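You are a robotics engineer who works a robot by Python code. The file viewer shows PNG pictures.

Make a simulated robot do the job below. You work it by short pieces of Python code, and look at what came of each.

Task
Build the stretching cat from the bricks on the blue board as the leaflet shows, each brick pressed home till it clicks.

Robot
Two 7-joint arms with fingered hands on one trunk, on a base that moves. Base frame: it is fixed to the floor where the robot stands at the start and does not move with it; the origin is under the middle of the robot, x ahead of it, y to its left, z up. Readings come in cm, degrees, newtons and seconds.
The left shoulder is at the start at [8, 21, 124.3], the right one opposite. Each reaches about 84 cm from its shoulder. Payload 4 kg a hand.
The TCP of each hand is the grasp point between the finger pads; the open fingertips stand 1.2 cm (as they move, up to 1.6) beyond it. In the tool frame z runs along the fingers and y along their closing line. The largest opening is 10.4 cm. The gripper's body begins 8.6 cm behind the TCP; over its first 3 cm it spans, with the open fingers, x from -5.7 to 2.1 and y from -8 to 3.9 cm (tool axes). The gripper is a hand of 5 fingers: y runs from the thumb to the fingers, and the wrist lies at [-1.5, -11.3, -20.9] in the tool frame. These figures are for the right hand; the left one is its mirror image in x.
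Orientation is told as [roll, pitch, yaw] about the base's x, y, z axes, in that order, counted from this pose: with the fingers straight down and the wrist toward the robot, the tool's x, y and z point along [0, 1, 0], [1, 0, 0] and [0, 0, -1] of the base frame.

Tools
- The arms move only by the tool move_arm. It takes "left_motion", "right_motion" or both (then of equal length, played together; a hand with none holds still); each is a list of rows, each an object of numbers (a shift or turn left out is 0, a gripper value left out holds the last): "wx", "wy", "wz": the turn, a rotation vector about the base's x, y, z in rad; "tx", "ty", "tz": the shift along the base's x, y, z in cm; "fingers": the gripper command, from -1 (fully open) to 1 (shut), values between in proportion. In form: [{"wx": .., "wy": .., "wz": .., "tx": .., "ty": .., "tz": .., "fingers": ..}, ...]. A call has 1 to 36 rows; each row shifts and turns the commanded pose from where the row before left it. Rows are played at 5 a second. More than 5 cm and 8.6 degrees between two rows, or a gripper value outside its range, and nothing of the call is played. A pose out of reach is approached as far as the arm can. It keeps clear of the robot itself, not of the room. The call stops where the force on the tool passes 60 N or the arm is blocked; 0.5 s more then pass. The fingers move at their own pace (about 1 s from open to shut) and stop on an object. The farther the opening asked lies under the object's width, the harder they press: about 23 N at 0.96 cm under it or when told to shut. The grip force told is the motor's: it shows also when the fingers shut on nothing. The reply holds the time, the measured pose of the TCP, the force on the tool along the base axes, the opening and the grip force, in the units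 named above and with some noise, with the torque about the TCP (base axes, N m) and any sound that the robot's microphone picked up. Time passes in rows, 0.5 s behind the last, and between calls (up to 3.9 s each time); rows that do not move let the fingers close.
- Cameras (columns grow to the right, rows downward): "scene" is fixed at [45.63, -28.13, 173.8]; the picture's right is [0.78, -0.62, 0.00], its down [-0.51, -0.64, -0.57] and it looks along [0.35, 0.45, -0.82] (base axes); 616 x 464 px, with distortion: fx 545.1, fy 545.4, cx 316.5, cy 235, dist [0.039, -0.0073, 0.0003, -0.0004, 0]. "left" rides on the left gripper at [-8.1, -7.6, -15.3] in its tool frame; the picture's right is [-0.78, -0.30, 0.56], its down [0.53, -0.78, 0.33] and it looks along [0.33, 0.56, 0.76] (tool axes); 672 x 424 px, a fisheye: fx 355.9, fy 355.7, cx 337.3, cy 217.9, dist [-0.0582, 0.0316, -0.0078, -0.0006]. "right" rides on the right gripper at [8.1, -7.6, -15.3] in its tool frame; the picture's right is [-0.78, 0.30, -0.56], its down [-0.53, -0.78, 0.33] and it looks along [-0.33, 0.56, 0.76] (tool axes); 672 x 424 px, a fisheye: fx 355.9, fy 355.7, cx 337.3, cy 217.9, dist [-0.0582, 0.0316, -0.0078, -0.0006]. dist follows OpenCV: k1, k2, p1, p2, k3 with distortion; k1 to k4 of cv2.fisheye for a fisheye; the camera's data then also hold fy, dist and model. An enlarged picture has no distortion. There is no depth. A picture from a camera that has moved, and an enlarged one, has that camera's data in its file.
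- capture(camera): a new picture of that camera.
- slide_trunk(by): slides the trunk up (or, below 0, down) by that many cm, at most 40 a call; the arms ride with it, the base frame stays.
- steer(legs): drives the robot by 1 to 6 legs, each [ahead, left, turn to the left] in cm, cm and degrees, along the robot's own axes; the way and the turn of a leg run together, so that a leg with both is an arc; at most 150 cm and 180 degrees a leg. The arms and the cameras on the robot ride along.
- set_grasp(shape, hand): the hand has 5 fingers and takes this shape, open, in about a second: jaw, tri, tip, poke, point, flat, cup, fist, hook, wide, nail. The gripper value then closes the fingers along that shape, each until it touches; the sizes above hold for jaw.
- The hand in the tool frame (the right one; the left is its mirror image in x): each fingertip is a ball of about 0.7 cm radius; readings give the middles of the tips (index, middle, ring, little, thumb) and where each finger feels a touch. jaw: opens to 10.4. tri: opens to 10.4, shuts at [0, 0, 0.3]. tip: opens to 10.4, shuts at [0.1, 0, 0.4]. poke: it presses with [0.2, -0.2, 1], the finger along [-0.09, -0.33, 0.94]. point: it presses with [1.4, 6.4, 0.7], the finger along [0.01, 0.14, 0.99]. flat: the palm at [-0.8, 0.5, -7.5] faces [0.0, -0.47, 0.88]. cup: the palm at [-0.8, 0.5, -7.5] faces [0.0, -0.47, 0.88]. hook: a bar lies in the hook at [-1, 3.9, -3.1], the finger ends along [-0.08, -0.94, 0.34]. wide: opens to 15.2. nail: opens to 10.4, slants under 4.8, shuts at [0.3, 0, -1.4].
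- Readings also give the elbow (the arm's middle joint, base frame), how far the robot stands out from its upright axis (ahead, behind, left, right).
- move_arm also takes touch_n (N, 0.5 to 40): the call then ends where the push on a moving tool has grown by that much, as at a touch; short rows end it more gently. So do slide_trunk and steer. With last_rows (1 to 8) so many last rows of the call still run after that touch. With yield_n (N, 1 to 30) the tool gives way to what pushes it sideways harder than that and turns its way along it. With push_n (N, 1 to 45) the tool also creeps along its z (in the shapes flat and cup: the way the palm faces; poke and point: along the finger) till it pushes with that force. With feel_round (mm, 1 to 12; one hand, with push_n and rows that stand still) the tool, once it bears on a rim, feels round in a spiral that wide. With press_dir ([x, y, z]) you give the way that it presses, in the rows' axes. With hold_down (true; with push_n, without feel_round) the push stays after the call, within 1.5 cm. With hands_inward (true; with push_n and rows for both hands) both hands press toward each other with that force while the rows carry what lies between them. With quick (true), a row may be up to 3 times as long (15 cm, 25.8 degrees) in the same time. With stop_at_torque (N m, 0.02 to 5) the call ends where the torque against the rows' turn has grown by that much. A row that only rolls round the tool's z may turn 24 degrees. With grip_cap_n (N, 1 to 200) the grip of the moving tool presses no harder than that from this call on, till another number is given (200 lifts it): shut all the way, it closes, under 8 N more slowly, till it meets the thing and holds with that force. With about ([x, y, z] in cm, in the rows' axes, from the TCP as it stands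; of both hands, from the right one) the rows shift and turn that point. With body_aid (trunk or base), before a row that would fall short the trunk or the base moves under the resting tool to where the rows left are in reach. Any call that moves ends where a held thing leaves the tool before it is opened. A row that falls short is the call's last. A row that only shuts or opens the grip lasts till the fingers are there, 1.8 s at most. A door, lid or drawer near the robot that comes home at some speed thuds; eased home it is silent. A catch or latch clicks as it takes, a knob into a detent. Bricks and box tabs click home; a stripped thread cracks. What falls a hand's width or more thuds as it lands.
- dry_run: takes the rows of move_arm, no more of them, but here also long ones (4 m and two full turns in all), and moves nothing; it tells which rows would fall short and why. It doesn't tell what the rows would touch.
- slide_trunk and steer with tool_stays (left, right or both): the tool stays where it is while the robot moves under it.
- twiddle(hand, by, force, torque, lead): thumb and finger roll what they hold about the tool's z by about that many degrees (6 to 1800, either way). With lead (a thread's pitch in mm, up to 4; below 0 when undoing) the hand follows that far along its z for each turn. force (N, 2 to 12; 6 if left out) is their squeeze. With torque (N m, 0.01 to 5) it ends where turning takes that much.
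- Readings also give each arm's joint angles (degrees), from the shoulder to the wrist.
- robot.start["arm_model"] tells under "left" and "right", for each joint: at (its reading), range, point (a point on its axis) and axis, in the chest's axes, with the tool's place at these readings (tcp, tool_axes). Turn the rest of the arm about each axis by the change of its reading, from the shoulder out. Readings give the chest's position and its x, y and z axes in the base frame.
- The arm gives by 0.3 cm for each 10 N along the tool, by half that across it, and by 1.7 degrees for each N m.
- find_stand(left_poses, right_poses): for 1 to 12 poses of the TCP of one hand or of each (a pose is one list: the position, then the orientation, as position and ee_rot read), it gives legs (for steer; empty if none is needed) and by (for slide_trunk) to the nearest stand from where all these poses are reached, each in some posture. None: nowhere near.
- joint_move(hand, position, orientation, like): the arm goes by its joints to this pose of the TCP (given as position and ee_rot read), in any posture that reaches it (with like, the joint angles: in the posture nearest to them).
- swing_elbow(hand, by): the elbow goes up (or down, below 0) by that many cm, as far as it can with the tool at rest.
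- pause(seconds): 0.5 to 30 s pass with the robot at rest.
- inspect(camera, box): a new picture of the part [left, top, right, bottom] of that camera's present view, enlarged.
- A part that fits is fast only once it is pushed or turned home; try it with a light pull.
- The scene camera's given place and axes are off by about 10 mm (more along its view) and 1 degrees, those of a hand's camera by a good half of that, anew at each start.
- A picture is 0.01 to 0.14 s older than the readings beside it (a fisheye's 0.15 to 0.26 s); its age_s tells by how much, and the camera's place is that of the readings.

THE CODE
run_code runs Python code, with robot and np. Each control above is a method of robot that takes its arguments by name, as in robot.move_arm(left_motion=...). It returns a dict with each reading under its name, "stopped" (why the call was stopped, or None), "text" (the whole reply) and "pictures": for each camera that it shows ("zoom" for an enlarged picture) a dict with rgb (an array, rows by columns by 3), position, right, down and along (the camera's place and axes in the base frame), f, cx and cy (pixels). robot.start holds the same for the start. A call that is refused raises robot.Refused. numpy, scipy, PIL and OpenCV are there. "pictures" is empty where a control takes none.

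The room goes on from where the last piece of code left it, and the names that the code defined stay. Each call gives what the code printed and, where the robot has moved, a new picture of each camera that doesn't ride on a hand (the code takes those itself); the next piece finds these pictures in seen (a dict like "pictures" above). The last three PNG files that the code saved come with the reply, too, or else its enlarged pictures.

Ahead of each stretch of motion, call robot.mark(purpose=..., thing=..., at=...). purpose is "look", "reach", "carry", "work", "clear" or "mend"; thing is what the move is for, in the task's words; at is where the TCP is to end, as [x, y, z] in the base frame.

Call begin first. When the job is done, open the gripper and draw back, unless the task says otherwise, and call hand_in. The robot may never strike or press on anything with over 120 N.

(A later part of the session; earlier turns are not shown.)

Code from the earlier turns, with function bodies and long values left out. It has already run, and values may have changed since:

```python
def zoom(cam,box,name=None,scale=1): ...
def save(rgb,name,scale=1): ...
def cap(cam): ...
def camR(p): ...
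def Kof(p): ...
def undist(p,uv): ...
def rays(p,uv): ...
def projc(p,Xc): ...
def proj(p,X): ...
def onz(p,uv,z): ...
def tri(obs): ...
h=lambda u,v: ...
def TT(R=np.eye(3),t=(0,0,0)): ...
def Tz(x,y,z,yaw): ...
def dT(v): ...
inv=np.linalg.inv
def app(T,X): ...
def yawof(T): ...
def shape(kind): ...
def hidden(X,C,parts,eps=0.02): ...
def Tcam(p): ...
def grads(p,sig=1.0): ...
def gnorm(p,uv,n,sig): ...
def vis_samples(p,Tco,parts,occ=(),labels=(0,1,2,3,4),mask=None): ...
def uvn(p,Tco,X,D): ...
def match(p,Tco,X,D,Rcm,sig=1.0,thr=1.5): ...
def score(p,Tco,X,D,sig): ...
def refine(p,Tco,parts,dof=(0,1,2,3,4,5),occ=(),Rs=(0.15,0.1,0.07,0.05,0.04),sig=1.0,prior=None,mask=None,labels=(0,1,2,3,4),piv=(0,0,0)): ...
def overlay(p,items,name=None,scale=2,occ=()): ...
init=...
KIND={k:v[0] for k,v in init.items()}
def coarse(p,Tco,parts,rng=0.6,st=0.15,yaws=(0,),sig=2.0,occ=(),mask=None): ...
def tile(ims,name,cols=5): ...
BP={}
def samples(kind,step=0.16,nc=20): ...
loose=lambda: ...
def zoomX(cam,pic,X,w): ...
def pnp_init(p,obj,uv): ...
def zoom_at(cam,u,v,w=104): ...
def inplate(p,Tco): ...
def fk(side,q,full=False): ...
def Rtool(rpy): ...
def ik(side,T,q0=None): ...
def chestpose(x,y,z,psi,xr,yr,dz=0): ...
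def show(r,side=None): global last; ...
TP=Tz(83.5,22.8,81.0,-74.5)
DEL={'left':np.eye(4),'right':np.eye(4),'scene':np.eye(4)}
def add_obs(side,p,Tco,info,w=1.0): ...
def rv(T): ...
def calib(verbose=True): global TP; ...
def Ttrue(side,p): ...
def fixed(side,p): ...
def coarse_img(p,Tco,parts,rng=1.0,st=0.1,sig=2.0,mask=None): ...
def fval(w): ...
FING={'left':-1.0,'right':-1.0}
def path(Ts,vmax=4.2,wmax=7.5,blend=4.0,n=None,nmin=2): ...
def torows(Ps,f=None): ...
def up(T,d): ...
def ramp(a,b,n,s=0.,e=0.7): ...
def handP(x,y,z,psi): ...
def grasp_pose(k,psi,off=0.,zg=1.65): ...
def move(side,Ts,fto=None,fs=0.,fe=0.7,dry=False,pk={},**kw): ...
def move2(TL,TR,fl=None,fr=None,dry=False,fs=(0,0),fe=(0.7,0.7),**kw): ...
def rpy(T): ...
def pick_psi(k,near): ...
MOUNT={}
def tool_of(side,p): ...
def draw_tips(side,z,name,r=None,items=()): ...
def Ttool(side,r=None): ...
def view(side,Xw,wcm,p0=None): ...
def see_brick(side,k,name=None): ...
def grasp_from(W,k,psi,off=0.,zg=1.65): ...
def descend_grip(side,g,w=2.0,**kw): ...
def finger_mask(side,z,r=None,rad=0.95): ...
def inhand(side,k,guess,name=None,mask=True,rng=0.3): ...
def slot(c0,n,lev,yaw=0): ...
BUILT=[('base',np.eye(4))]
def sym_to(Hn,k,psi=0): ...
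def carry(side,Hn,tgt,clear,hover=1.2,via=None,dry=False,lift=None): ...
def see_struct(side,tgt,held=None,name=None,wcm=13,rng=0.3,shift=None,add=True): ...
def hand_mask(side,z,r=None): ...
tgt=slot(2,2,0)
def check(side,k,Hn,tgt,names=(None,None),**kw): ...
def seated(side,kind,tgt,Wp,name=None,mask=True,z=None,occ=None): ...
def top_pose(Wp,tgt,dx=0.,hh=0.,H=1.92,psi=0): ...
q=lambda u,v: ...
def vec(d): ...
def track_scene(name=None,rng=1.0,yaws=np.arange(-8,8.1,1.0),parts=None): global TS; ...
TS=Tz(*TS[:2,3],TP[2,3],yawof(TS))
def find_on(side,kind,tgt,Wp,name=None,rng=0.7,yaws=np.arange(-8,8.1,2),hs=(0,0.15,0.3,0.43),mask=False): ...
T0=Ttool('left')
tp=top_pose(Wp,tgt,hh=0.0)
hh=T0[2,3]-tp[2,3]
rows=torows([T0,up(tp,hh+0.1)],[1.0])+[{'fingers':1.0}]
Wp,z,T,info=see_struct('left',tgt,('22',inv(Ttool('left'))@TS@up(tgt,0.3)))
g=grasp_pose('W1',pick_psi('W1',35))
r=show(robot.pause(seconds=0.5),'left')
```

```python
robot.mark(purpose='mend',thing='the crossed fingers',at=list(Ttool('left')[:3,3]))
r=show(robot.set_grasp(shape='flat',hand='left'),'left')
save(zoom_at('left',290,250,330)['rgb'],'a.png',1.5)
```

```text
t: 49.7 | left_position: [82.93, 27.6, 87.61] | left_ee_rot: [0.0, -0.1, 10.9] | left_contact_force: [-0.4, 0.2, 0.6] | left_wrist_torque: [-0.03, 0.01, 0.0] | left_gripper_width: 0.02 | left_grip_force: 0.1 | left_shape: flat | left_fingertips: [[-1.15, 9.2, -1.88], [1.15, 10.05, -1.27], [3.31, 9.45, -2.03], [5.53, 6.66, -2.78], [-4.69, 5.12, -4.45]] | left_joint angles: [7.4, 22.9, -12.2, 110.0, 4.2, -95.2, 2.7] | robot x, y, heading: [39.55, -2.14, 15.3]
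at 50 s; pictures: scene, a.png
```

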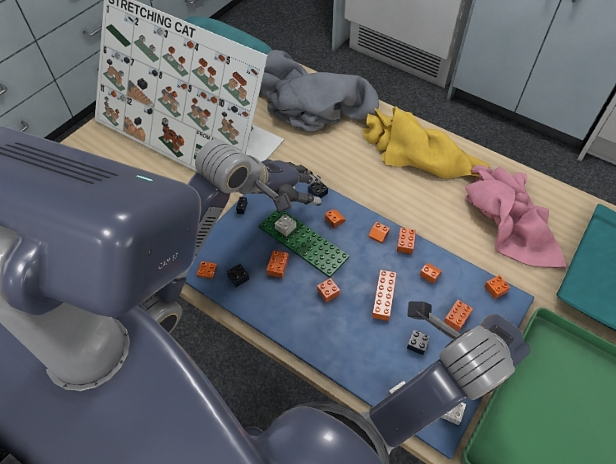

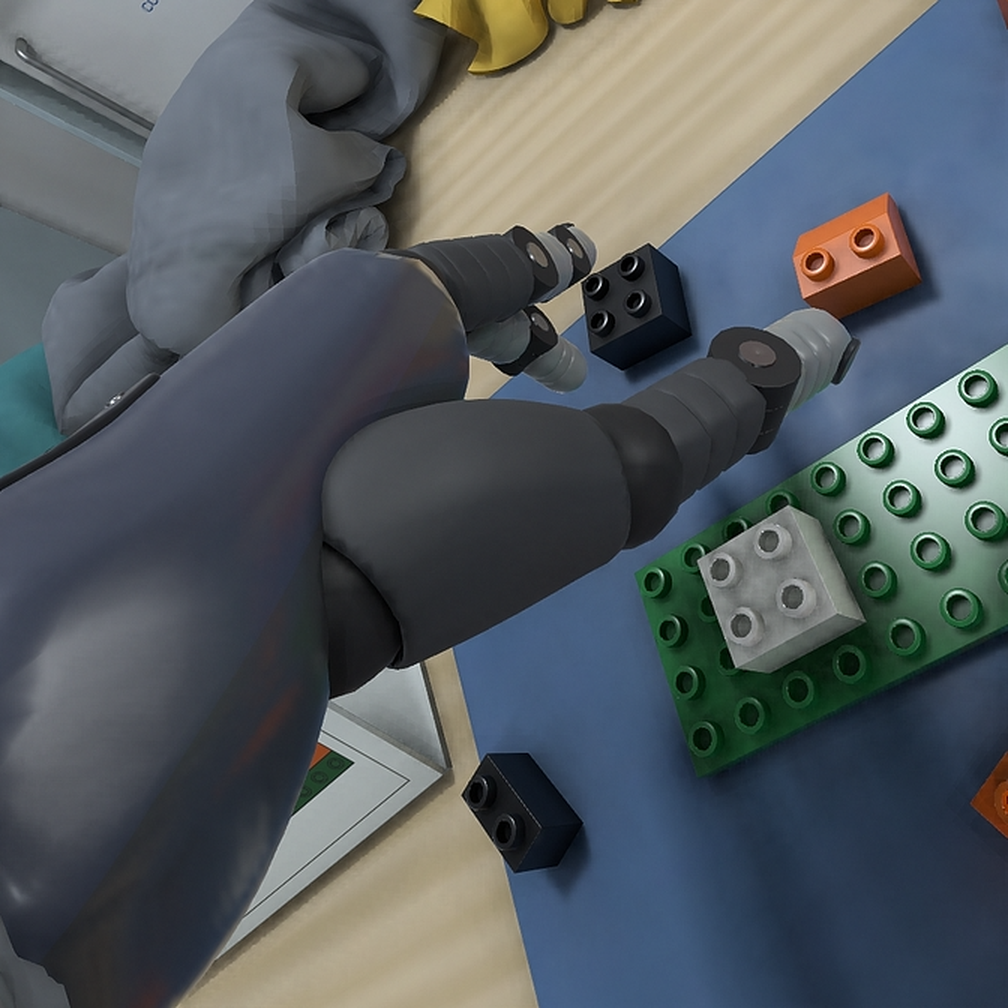

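```python
g=grasp_pose('W1',pick_psi('W1',35))
robot.mark(purpose='reach',thing='white 2x2 brick',at=list(g[:3,3]))
r=show(robot.set_grasp(shape='tip',hand='left'),'left');FING['left']=-1.0
def move(side,Ts,fto=None,fs=0.,fe=0.7,dry=False,pk={},rest=0,start=None,tail=(),**kw):
    Ps=path([Ttool(side) if start is None else start]+list(Ts),**pk);n=len(Ps)-1
    rows=torows(Ps,None if fto is None else ramp(FING[side],fto,n,fs,fe))+[{}]*rest+list(tail)
    if dry: return robot.dry_run(**{side+'_motion':rows})['text']
    r=show(robot.move_arm(**{side+'_motion':rows},**kw),side)
    fl=[x['fingers'] for x in rows if 'fingers' in x]
    if fl: FING[side]=fl[-1]
    return r
r=move('left',[up(g,2.6)],fval(4.2),rest=1)
W,T0=see_brick('left','W1');print((inv(up(g,2.6))@T0)[:3,3])
tl=zoom_at('left',335,300,170);draw_tips('left',tl,'a.png')
save(view('scene',T0[:3,3],10)['rgb'],'b.png',2)
```

```text
t: 50.6 | left_position: [82.91, 27.6, 87.62] | left_ee_rot: [0.0, -0.1, 10.9] | left_contact_force: [0.4, 0.4, -0.4] | left_wrist_torque: [0.01, 0.0, -0.03] | left_gripper_width: 9.99 | left_grip_force: 0.0 | left_shape: tip | left_fingertips: [[0.0, 5.83, 0.23], [0.9, -0.4, -4.32], [2.52, -0.74, -5.17], [3.72, -0.84, -5.63], [-0.86, -5.05, 0.47]] | left_joint angles: [7.4, 22.9, -12.3, 110.0, 4.2, -95.2, 2.7] | robot x, y, heading: [39.55, -2.14, 15.3]
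t: 52.9 | left_position: [88.81, 34.52, 85.12] | left_ee_rot: [-0.1, -0.2, 50.6] | left_contact_force: [-0.1, -0.2, 0.6] | left_wrist_torque: [-0.03, 0.0, 0.0] | left_gripper_width: 4.4 | left_grip_force: 0.0 | left_shape: tip | left_fingertips: [[0.0, 2.83, 0.41], [0.87, -0.27, -4.83], [2.52, -0.7, -5.52], [3.66, -0.75, -6.18], [0.01, -2.88, 0.26]] | left_joint angles: [1.2, 32.9, -10.5, 88.4, -19.4, -92.5, 38.4] | left joints allow a turn about the tool's z of: [170.0, -110.0] | robot x, y, heading: [39.55, -2.14, 15.3]
W1 off [ 0.    0.01 -0.19] yaw -0.2 inl 0.92 med 0.004
[-0.18 -0.07  0.16]
at 53 s; pictures: scene, a.png, b.png
```

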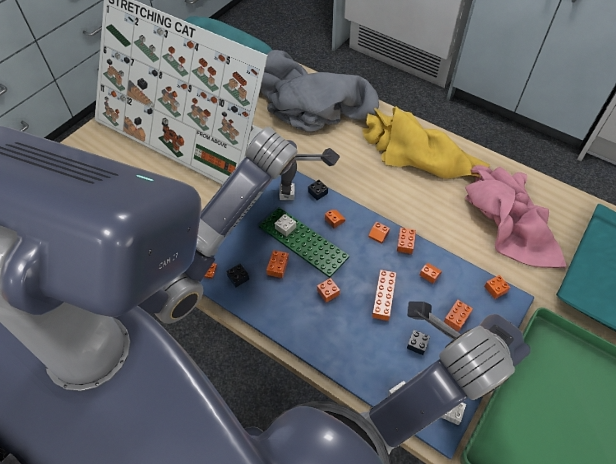

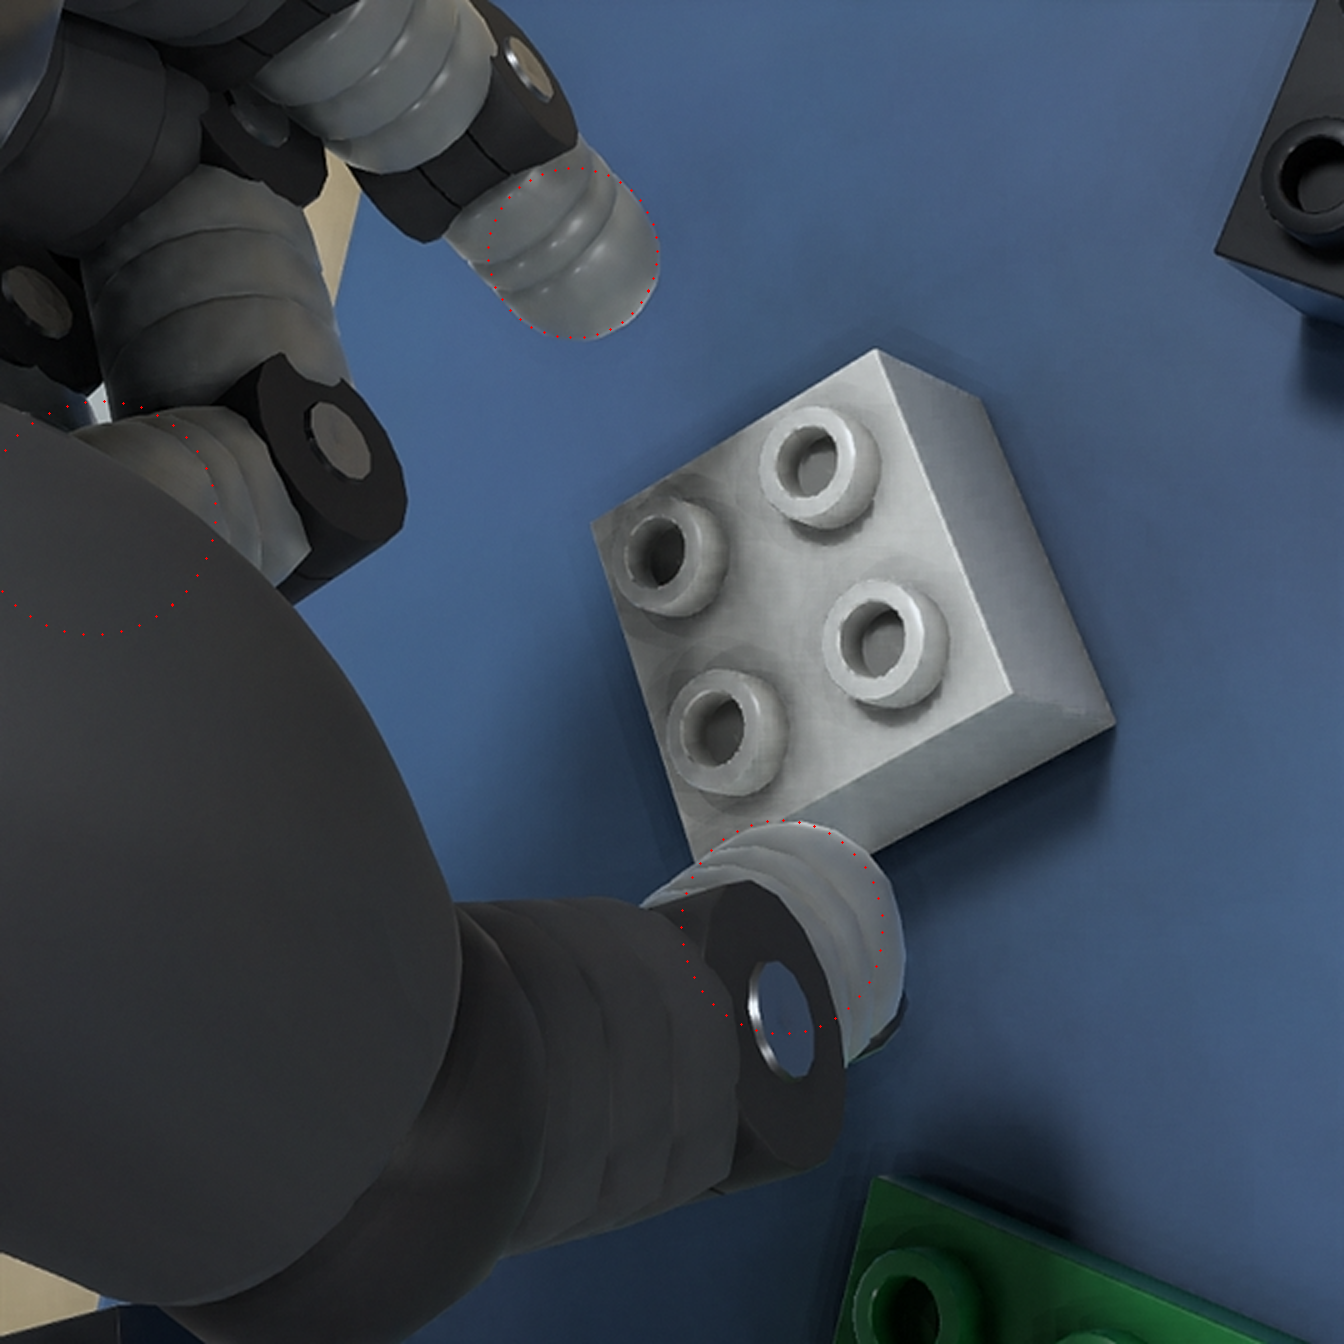

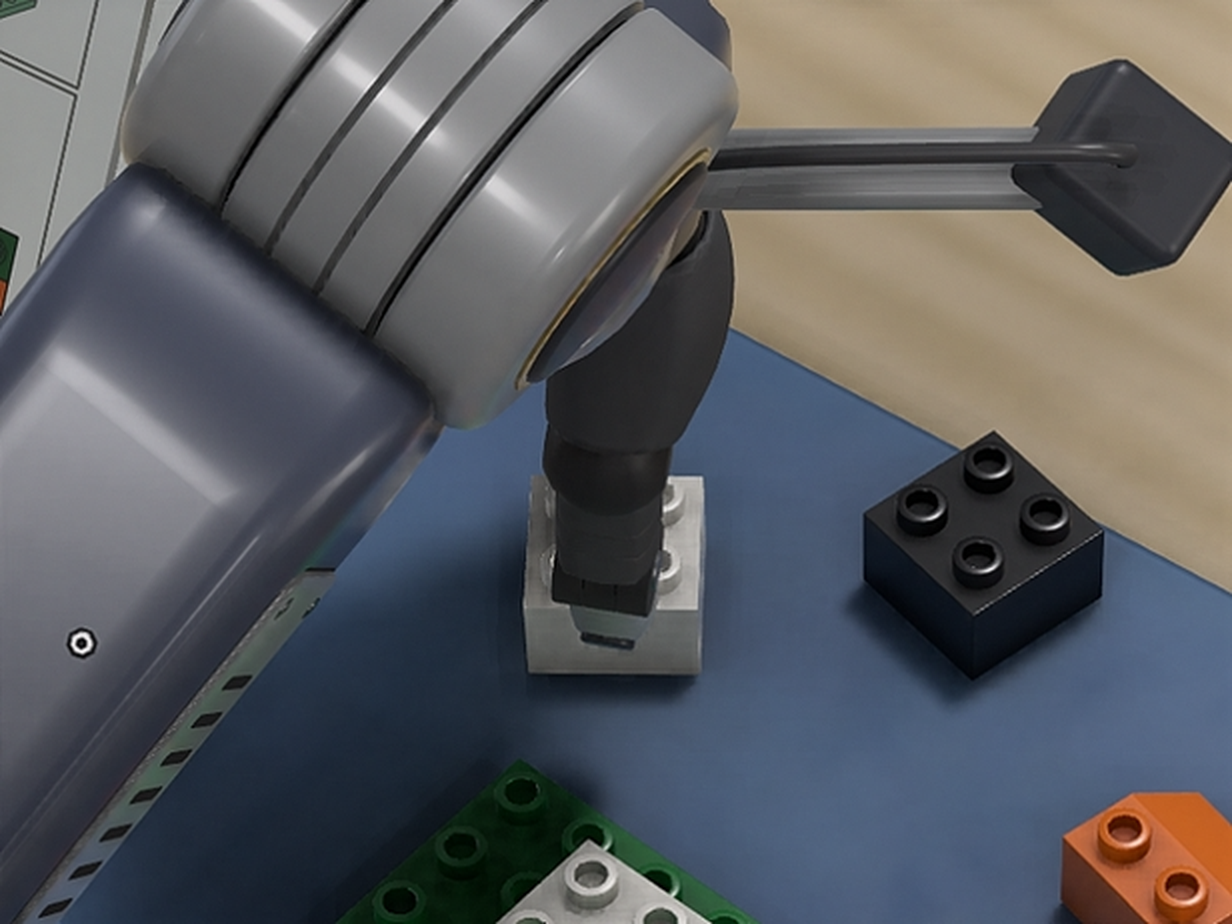

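```python
zs=view('scene',T0[:3,3],10);Tt=TP@BP['W1']@inv(W)@T0
print('thumb in scene',(proj(fixed('scene',zs),app(Tt,last['left_fingertips'][4]))+.5)*2-.5, zs['f']/np.linalg.norm(Tt[:3,3]-zs['position'])*2)
g=grasp_from(W,'W1',35,zg=1.6)
def descend_grip(side,g,T0=None,w=0.8,capn=8):
    rows=torows(path([Ttool(side) if T0 is None else T0,g],vmax=1.8))+[{},{'fingers':fval(w)}]
    r=show(robot.move_arm(**{side+'_motion':rows},grip_cap_n=capn),side);FING[side]=fval(w);return r
r=descend_grip('left',g,T0)
Hn,T0,info=inhand('left','W1',inv(Ttool('left'))@W,'a.png',rng=0.4)
```

```text
thumb in scene [[612.66 593.12]] 55.31489028582197
t: 55.3 | left_position: [88.8, 34.77, 82.67] | left_ee_rot: [-0.3, 0.2, 50.9] | left_contact_force: [-0.6, 2.0, 4.1] | left_mean force: [-0.6, 1.14, 1.7] | left_wrist_torque: [0.17, 0.03, 0.08] | left_gripper_width: 1.64 | left_grip_force: 8.0 | left_shape: tip | left_fingertips: [[0.09, 1.56, 0.44], [0.8, -0.18, -5.18], [2.5, -0.72, -6.03], [3.57, -0.7, -6.61], [0.01, -1.94, 0.38]] | left_joint angles: [1.6, 30.4, -10.2, 86.7, -19.3, -88.4, 39.6] | left joints allow a turn about the tool's z of: [170.0, -110.0] | robot x, y, heading: [39.54, -2.14, 15.3]
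W1 in hand [ 0.01 -0.2   1.75] rot [ 0.16  0.66 -0.8 ] change [ 0.01 -0.2   0.11] [-0.09  0.33 -0.66] inl 0.96 med 0.003
at 55 s; pictures: scene, a.png
```

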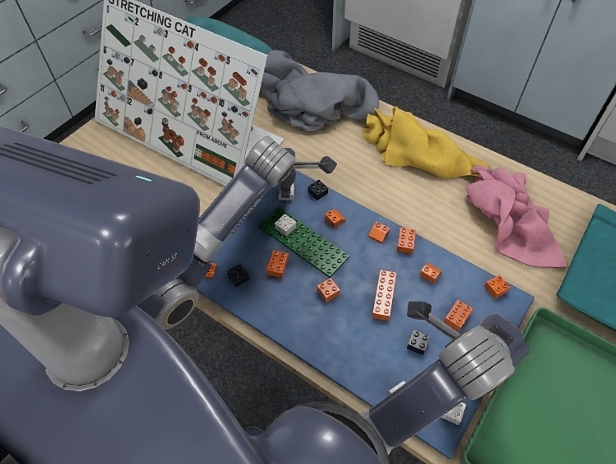

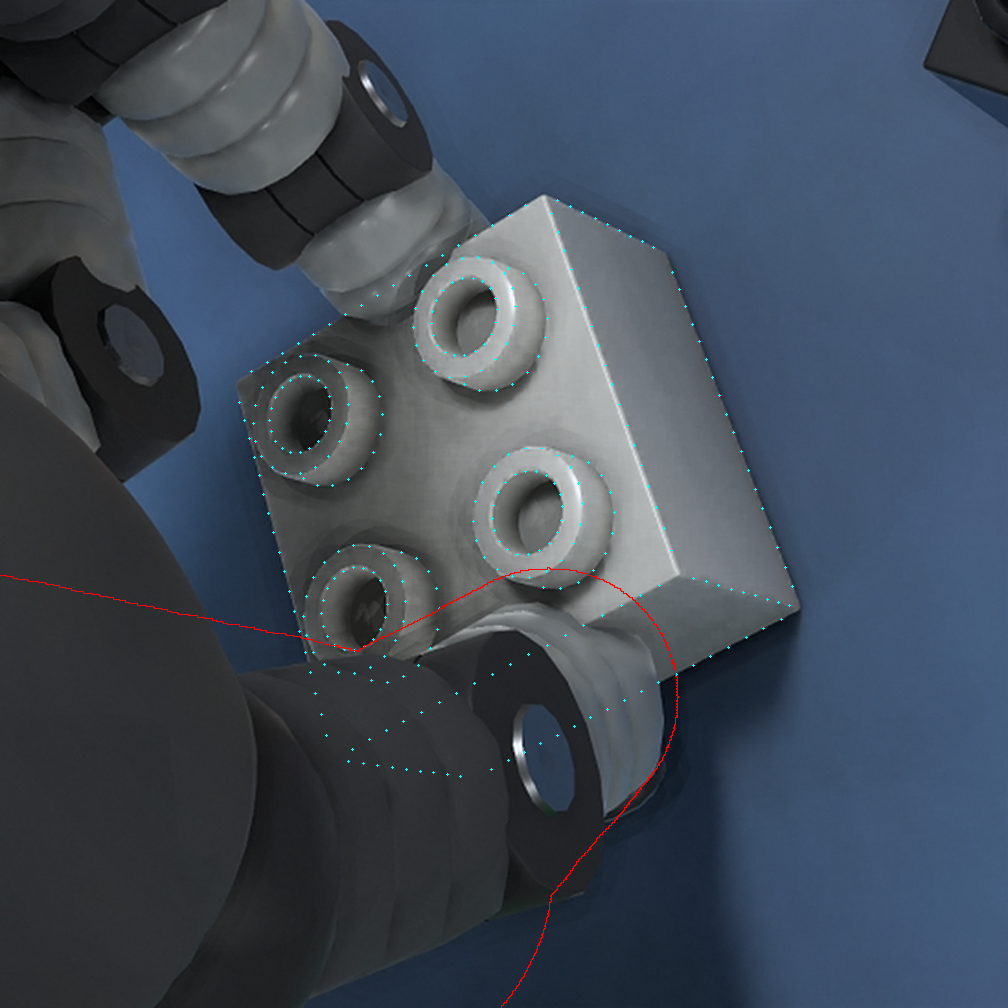

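```python
def carry(side,k,Hn,tgt,clear,hover=0.85,via=None,dry=False,lift=None,thing=None):
    T0=Ttool(side);Tg=TS@tgt@inv(Hn);B0=T0@Hn
    a=up(T0,(lift if lift is not None else clear)-(B0[2,3]-TP[2,3]));b=up(Tg,max(hover+1.2,clear-tgt[2,3]))
    if not dry: robot.mark(purpose='carry',thing=thing or NAME[k],at=list(Tg[:3,3]))
    return move(side,[a]+(via or [])+[b,up(Tg,hover)],dry=dry,pk=dict(blend=3.0),rest=2)
NAME={k:{'W':'white 2x2 brick','K':'black 2x2 brick','O':'orange 2x2 brick','T':'orange 2x3 brick','L':'orange 2x6 brick','S':'orange slope brick','P':'orange 2x2 plate'}[k[0]] for k in init};NAME['K12']='black 1x2 brick'
k='W1';Hn=sym_to(Hn,k);tgt=slot(8,2,0)
r=carry('left',k,Hn,tgt,clear=4.0)
Hn,T0,Wp,ob,E=check('left',k,Hn,tgt,('a.png','b.png'),shift=0)
```

```text
t: 57.9 | left_position: [84.89, 17.94, 84.02] | left_ee_rot: [-0.5, 0.0, 12.1] | left_contact_force: [0.9, -0.6, 0.4] | left_mean force: [0.11, 0.11, 0.09] | left_wrist_torque: [0.01, 0.01, 0.01] | left_gripper_width: 1.64 | left_grip_force: 7.8 | left_shape: tip | left_fingertips: [[0.09, 1.56, 0.44], [0.77, -0.16, -5.82], [2.53, -0.56, -6.52], [3.66, -0.55, -7.03], [0.01, -1.93, 0.21]] | left_touch: [[0.04, 1.5, 0.35], -, -, -, [-0.01, -1.64, 0.29]] | left_joint angles: [-6.2, 20.2, -17.7, 105.0, -6.3, -89.1, 19.8] | left joints allow a turn about the tool's z of: [210.0, -170.0] | robot x, y, heading: [39.55, -2.14, 15.3]
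W1 in hand [ 0.23 -0.16  1.67] rot [-0.49  0.37  0.49] change [-0.22  0.04  0.07] [-0.66 -0.29  1.29] inl 0.92 med 0.004
structure off [-0.08 -0.1  -0.  ] [0.16 0.25 0.11] inl 0.78 med 0.010 n 913
>> brick vs slot [-0.26 -0.03  0.8 ] [-0.69 -0.46  1.03]
at 58 s; pictures: scene, a.png, b.png
```

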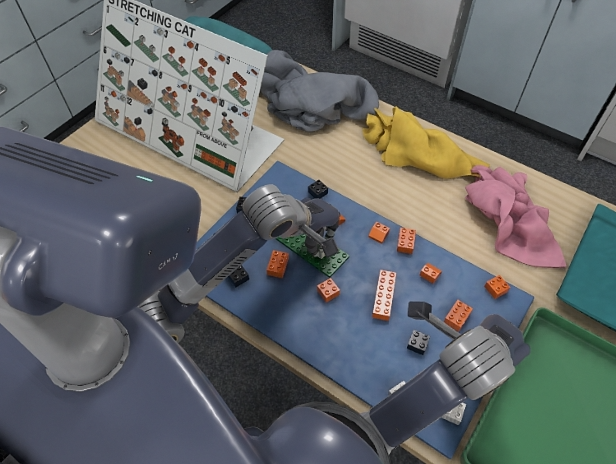

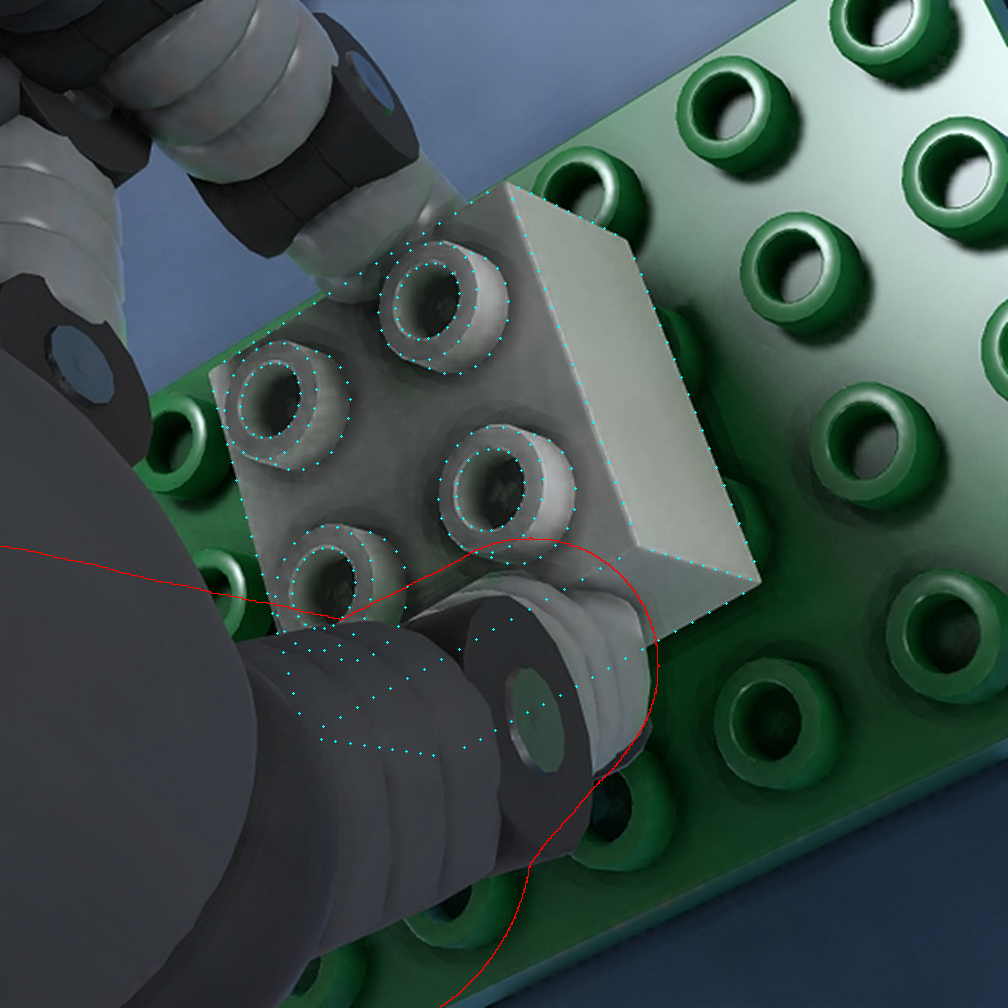

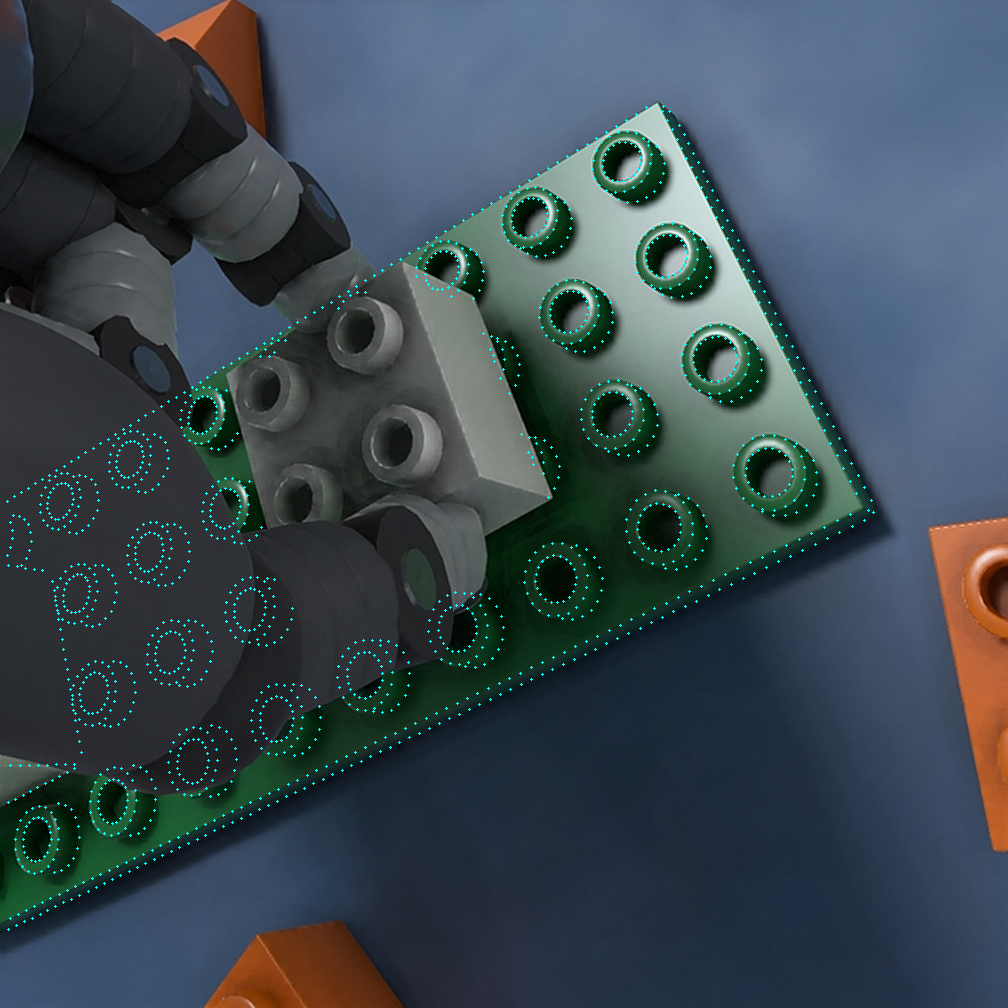

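```python
def setdown(side,k,Hn,T0,Wp,tgt,E,depth=-0.25,touch=None):
    seat=Wp@tgt@inv(Hn);hgt=E[2,3]
    robot.mark(purpose='work',thing=NAME[k],at=list(seat[:3,3]))
    h1=max(0.6,hgt-0.2) if hgt>0.65 else hgt
    rows=torows([T0,up(seat,h1),up(seat,h1-0.08),up(seat,0.25),up(seat,(0.25+depth)/2),up(seat,depth)])
    kw={} if touch is None else dict(touch_n=touch)
    return show(robot.move_arm(**{side+'_motion':rows},**kw),side)
r=setdown('left',k,Hn,T0,Wp,tgt,E)
Wp,z,T,info=see_struct('left',tgt,('22',Hn),shift=0);E=find_on('left','22',tgt,Wp,'a.png',mask=True,rng=0.3,yaws=(-2,0,2))
```

```text
t: 59.2 | left_position: [84.98, 17.57, 83.2] | left_ee_rot: [0.0, -0.9, 11.3] | left_contact_force: [-1.4, 2.6, 7.8] | left_wrist_torque: [0.14, -0.02, 0.1] | left_gripper_width: 1.64 | left_grip_force: 7.9 | left_shape: tip | left_fingertips: [[0.09, 1.56, 0.44], [0.77, -0.16, -5.82], [2.52, -0.43, -6.56], [3.8, -0.44, -6.93], [0.01, -1.93, 0.21]] | left_joint angles: [-6.6, 19.0, -18.4, 104.3, -7.3, -86.7, 19.7] | left joints allow a turn about the tool's z of: [210.0, -170.0] | robot x, y, heading: [39.55, -2.14, 15.3]
structure off [-0.07  0.08 -0.16] [0.18 0.15 0.21] inl 0.83 med 0.009 n 868
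>> brick on slot [ 0.01 -0.01  0.34] [-1.07  0.61 -0.25] inl 0.92 med 0.004
at 59 s; pictures: scene, a.png
```

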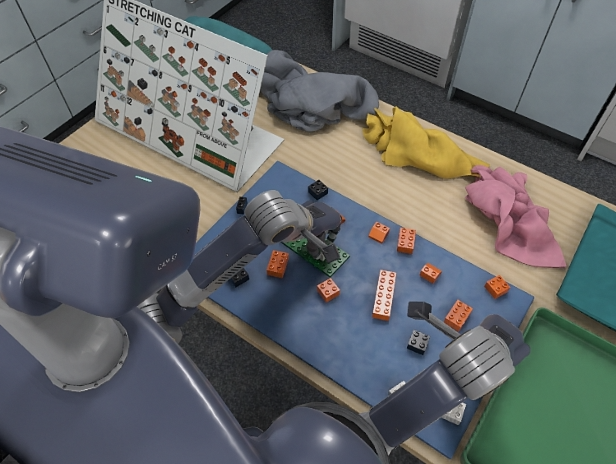

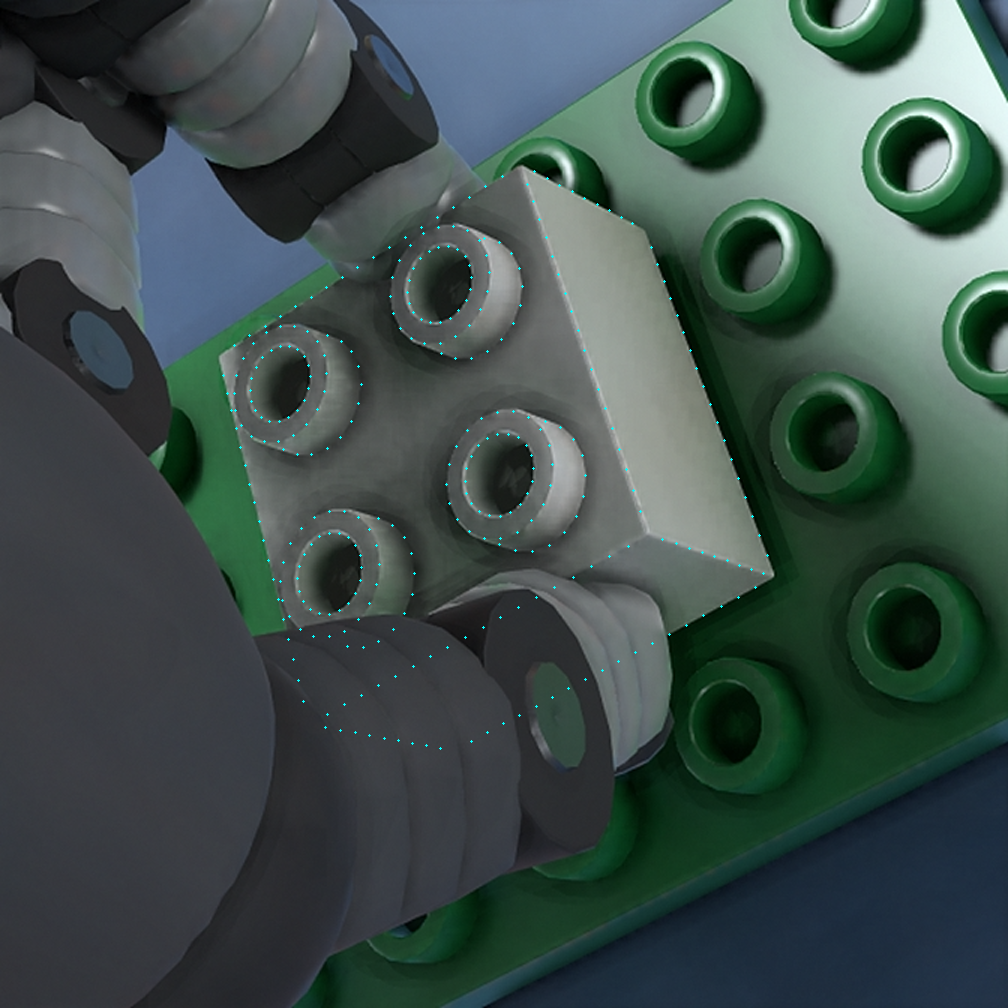

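```python
r=show(robot.move_arm(left_motion=[{'fingers':fval(0.3)},{},{},{}],push_n=18,grip_cap_n=14),'left');FING['left']=fval(0.3)
Wp,z,T,info=see_struct('left',tgt,('22',Hn),shift=0);E=find_on('left','22',tgt,Wp,'a.png',mask=True,rng=0.3,yaws=(-2,0,2))
print((inv(Ttool('left'))@Wp@tgt@E)[:3,3])
```

```text
t: 60.9 | left_position: [85.18, 17.6, 82.73] | left_ee_rot: [-0.3, -1.7, 11.3] | left_contact_force: [-3.1, 1.9, 20.9] | left_mean force: [-1.74, 2.14, 14.89] | left_wrist_torque: [-0.07, -0.52, -0.06] | left_gripper_width: 1.8 | left_grip_force: 14.2 | left_shape: tip | left_fingertips: [[-0.13, 1.49, 0.48], [0.77, -0.16, -5.82], [2.52, -0.43, -6.56], [3.8, -0.44, -6.93], [0.31, -1.87, 0.28]] | left_joint angles: [-6.4, 18.1, -18.4, 103.8, -7.5, -84.6, 19.7] | left joints allow a turn about the tool's z of: [210.0, -170.0] | robot x, y, heading: [39.55, -2.14, 15.3]
structure off [ 0.01  0.2  -0.09] [0.24 0.14 0.14] inl 0.81 med 0.009 n 885
>> brick on slot [-0.    0.09  0.48] [ 1.19  0.18 -7.98] inl 0.92 med 0.003
[ 0.27 -0.2   0.77]
at 61 s; pictures: scene, a.png
```

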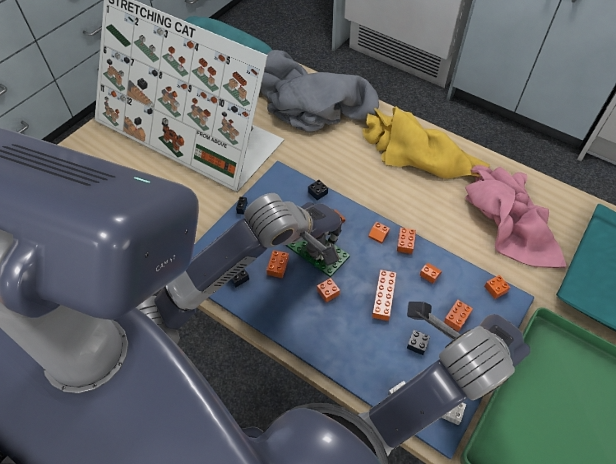

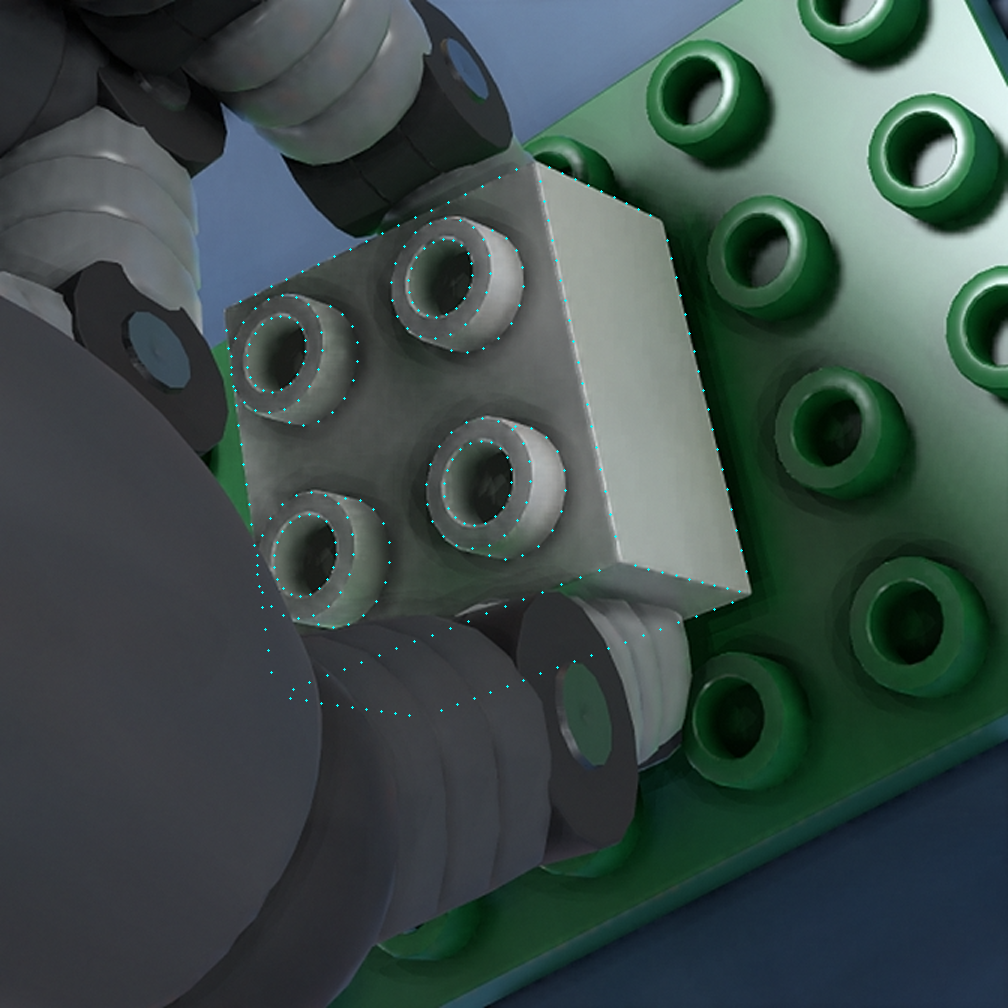

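```python
robot.mark(purpose='mend',thing='white 2x2 brick',at=list(Ttool('left')[:3,3]+[0,0,0.5]))
Hn=inv(Ttool('left'))@Wp@tgt@E
r=show(robot.move_arm(left_motion=[{'tz':0.7},{'tz':0.7},{},{}],grip_cap_n=8),'left')
def inhand(side,k,guess,name=None,mask=True,rng=0.3,yaws=(-3,0,3),dzs=(-0.15,0,0.15)):
    p0=cap(side);z=view(side,app(tool_of(side,p0)@guess,[0,0,1]),7.5 if KIND[k]!='26' else 13,p0);parts=[(KIND[k],np.eye(4))]
    m=finger_mask(side,z) if mask else None;M=MOUNT[side]@DEL[side];T=inv(M)@guess
    c=sorted([coarse(z,T@TT(t=(0,0,dz)),parts,rng=rng,st=0.05,sig=2.5,yaws=yaws,mask=m) for dz in dzs],key=lambda a:-a[1])
    out=[refine(z,a[0],parts,Rs=(0.15,0.12,0.08,0.06,0.04,0.03),prior=[.3,.3,.3,5,5,5],mask=m,piv=(0,0,1.5)) for a in c[:2]]
    T,info=max(out,key=lambda o:o[1]['inl']);Hn=M@T
    E=inv(guess)@Hn;print(k,'in hand',Hn[:3,3],'rot',rv(inv(TT(Rtool([0,0,90]).T))@Hn),'change',E[:3,3],rv(E),'inl %.2f med %.3f'%(info['inl'],info['med']))
    if name: overlay(z,[(T,parts)],name,1.5)
    return Hn,tool_of(side,z),info
Hn,T0,info=inhand('left',k,Hn,'a.png',rng=0.4,yaws=(0,3,6,9))
track_scene()
Wp,z,T,info=see_struct('left',tgt,('22',Hn),shift=0);E=inv(Wp@tgt)@T0@Hn;print(E[:3,3],rv(E))
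```

```text
t: 62.0 | left_position: [85.02, 17.51, 83.45] | left_ee_rot: [-0.2, -0.8, 11.1] | left_contact_force: [0.0, -0.8, 0.4] | left_mean force: [-0.11, -0.2, -0.23] | left_wrist_torque: [-0.01, 0.01, -0.04] | left_gripper_width: 1.64 | left_grip_force: 8.0 | left_shape: tip | left_fingertips: [[-0.06, 1.52, 0.3], [0.77, -0.16, -5.82], [2.52, -0.43, -6.56], [3.77, -0.51, -6.98], [0.19, -1.86, 0.26]] | left_touch: [[-0.08, 1.45, 0.37], -, -, -, [0.04, -1.71, 0.3]] | left_joint angles: [-6.7, 19.2, -18.3, 104.5, -7.1, -86.9, 19.6] | left joints allow a turn about the tool's z of: [210.0, -170.0] | robot x, y, heading: [39.55, -2.14, 15.3]
W1 in hand [ 0.4  -0.16  0.53] rot [-1.82  3.03 -3.7 ] change [-0.14  0.03  0.23] [-1.75  2.58  3.66] inl 0.88 med 0.004
plate moved [0.06 0.06] 0.1 | from start [ 0.06 -0.28] -3.7 inl 0.36
structure off [-0.14 -0.02  0.  ] [0.14 0.2  0.03] inl 0.82 med 0.009 n 856
[-0.03  0.02  1.26] [-1.2   2.76 -4.31]
at 62 s; pictures: scene, a.png
```

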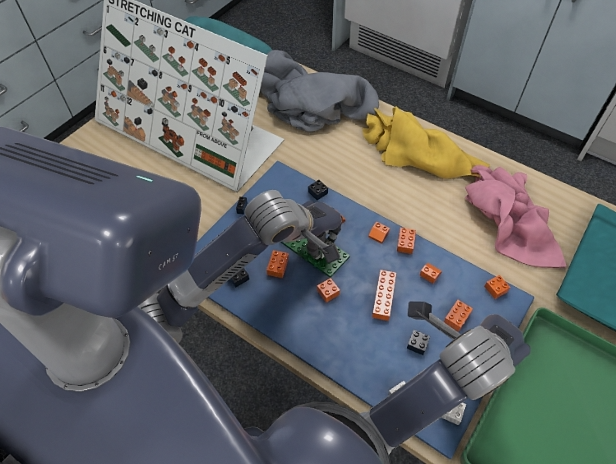

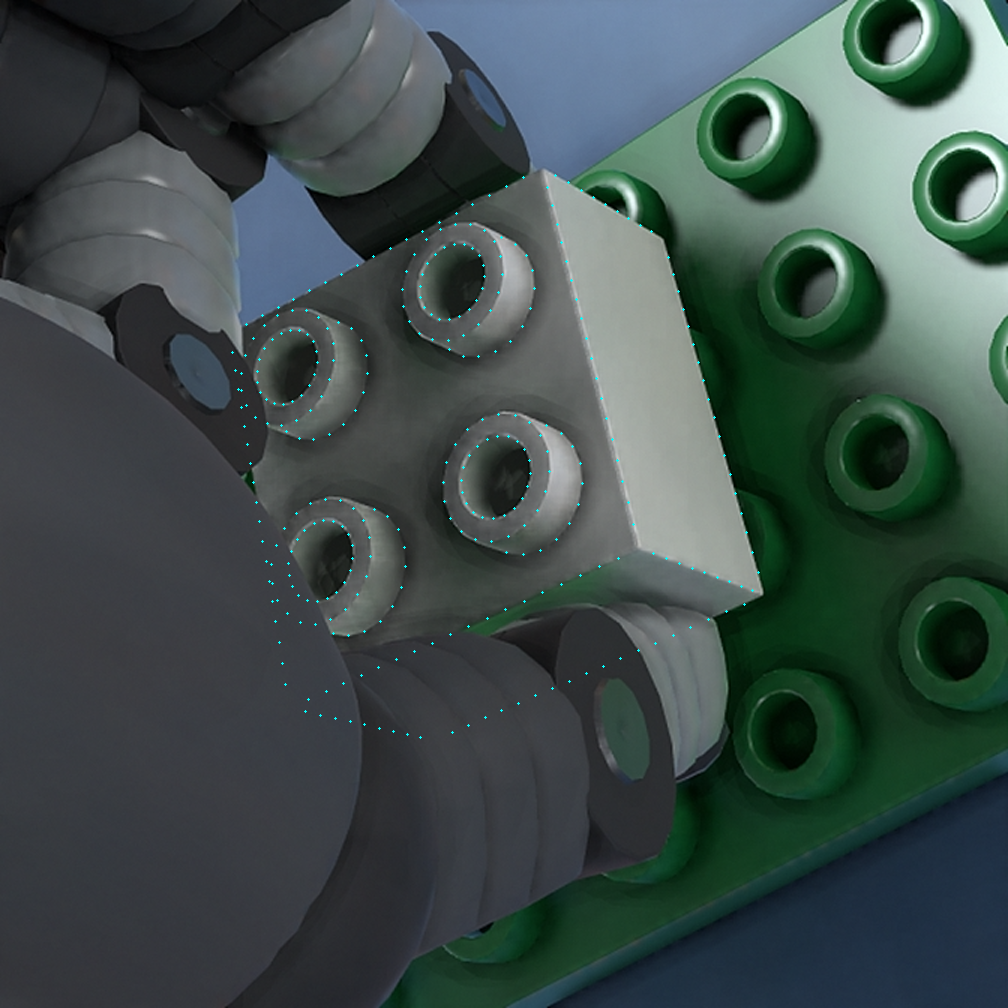

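```python
goal=up(Wp@tgt@inv(Hn),0.72)
rows=torows(path([T0,goal],n=2))+[{},{'fingers':fval(4.0)}]
r=show(robot.move_arm(left_motion=rows),'left');FING['left']=fval(4.0)
Wp,z,T,info=see_struct('left',tgt,('22',inv(Ttool('left'))@Wp@up(tgt,0.4)),shift=0,rng=0.5);E=find_on('left','22',tgt,Wp,'a.png',mask=True,rng=0.7)
```

```text
t: 63.7 | left_position: [85.07, 17.55, 83.05] | left_ee_rot: [-3.0, -1.6, 15.4] | left_contact_force: [-0.2, -0.3, 1.8] | left_mean force: [0.05, 1.29, 4.61] | left_wrist_torque: [0.04, 0.07, 0.0] | left_gripper_width: 4.15 | left_grip_force: 0.0 | left_shape: tip | left_fingertips: [[0.0, 2.83, 0.43], [0.84, -0.41, -4.69], [2.53, -0.66, -5.5], [3.69, -0.88, -6.2], [0.01, -2.9, 0.32]] | left_joint angles: [-7.0, 17.6, -17.6, 104.8, -8.1, -85.2, 24.4] | left joints allow a turn about the tool's z of: [220.0, -170.0] | robot x, y, heading: [39.54, -2.14, 15.3]
structure off [ 0.06 -0.12 -0.2 ] [ 0.05  0.12 -0.4 ] inl 0.78 med 0.010 n 687
>> brick on slot [-0.33  0.55  0.15] [-5.47  3.72 -8.58] inl 0.63 med 0.010
at 64 s; pictures: scene, a.png
```

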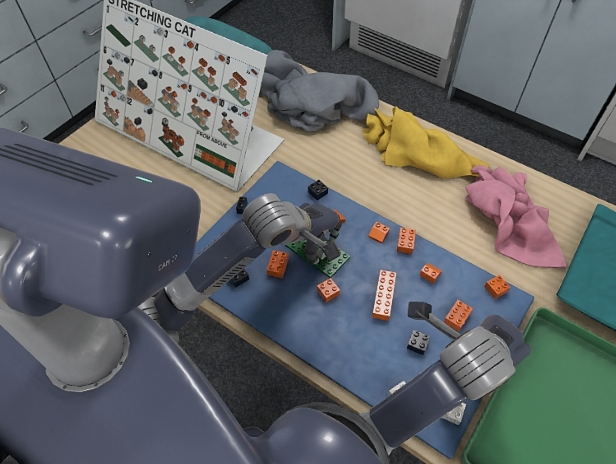

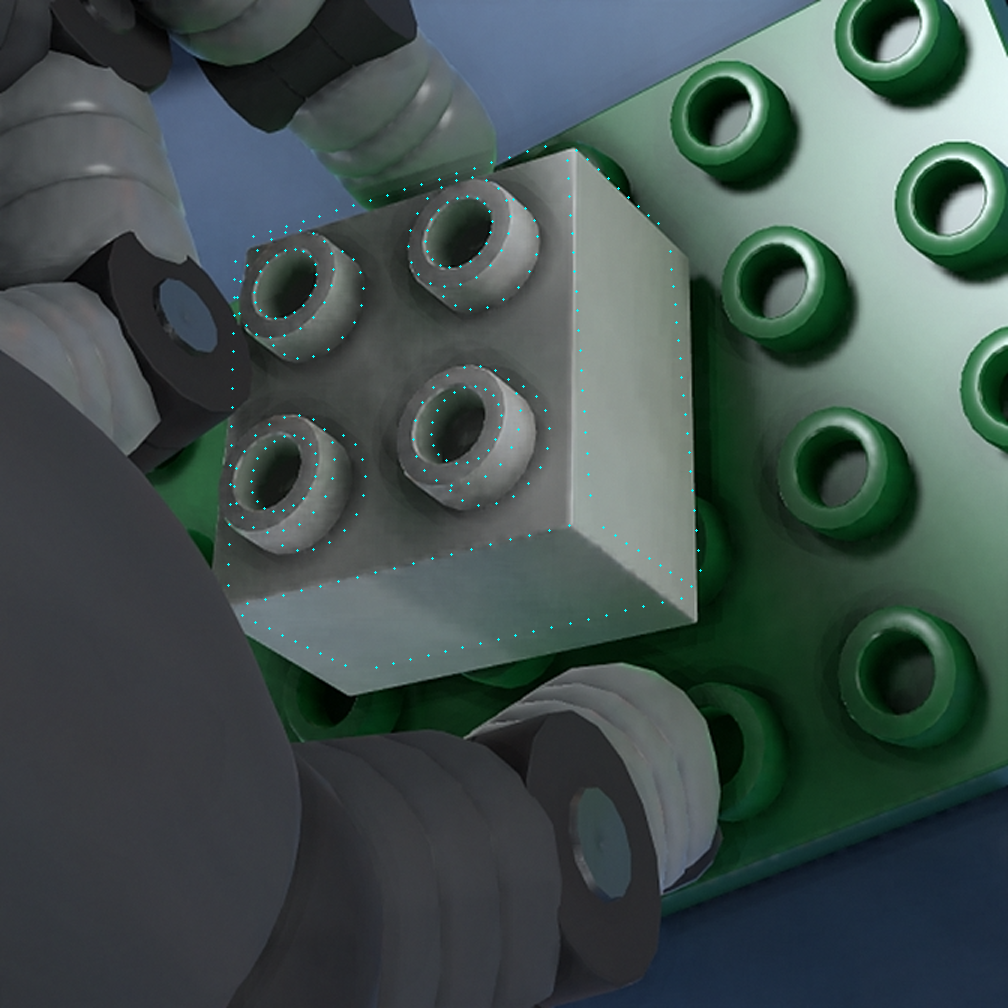

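```python
T0=Ttool('left');g=Wp@tgt@Tz(-0.2,0.2,0,-10)@TT(Rtool([0,0,90]),[0,0,2.3])
r=show(robot.move_arm(left_motion=torows([T0,up(T0,0.6)],[fval(4.6)])+torows(path([up(T0,0.6),g],n=3))+[{}]),'left');FING['left']=fval(4.6)
Wp,z,T,info=see_struct('left',tgt,('22',inv(Ttool('left'))@Wp@up(tgt,0.4)),shift=0,rng=0.5);E=find_on('left','22',tgt,Wp,'a.png',mask=False,rng=0.7,yaws=np.arange(-20,-3,2),hs=(0.2,0.43,0.6))
```

```text
t: 64.9 | left_position: [84.9, 17.92, 83.4] | left_ee_rot: [0.1, -0.5, 1.3] | left_contact_force: [0.1, 0.7, -0.4] | left_wrist_torque: [0.04, 0.0, -0.04] | left_gripper_width: 4.52 | left_grip_force: 0.1 | left_shape: tip | left_fingertips: [[0.08, 2.93, 0.36], [0.9, -0.33, -4.65], [2.53, -0.66, -5.5], [3.54, -0.79, -6.18], [0.0, -3.04, 0.22]] | left_joint angles: [-3.2, 19.0, -17.0, 104.9, 1.1, -85.7, 7.3] | left joints allow a turn about the tool's z of: [200.0, -180.0] | robot x, y, heading: [39.55, -2.14, 15.3]
structure off [ 0.07 -0.17 -0.09] [ 0.11  0.21 -0.61] inl 0.79 med 0.008 n 825
>> brick on slot [-0.12  0.16  0.52] [-11.15   1.44 -10.  ] inl 0.94 med 0.004
at 65 s; pictures: scene, a.png
```

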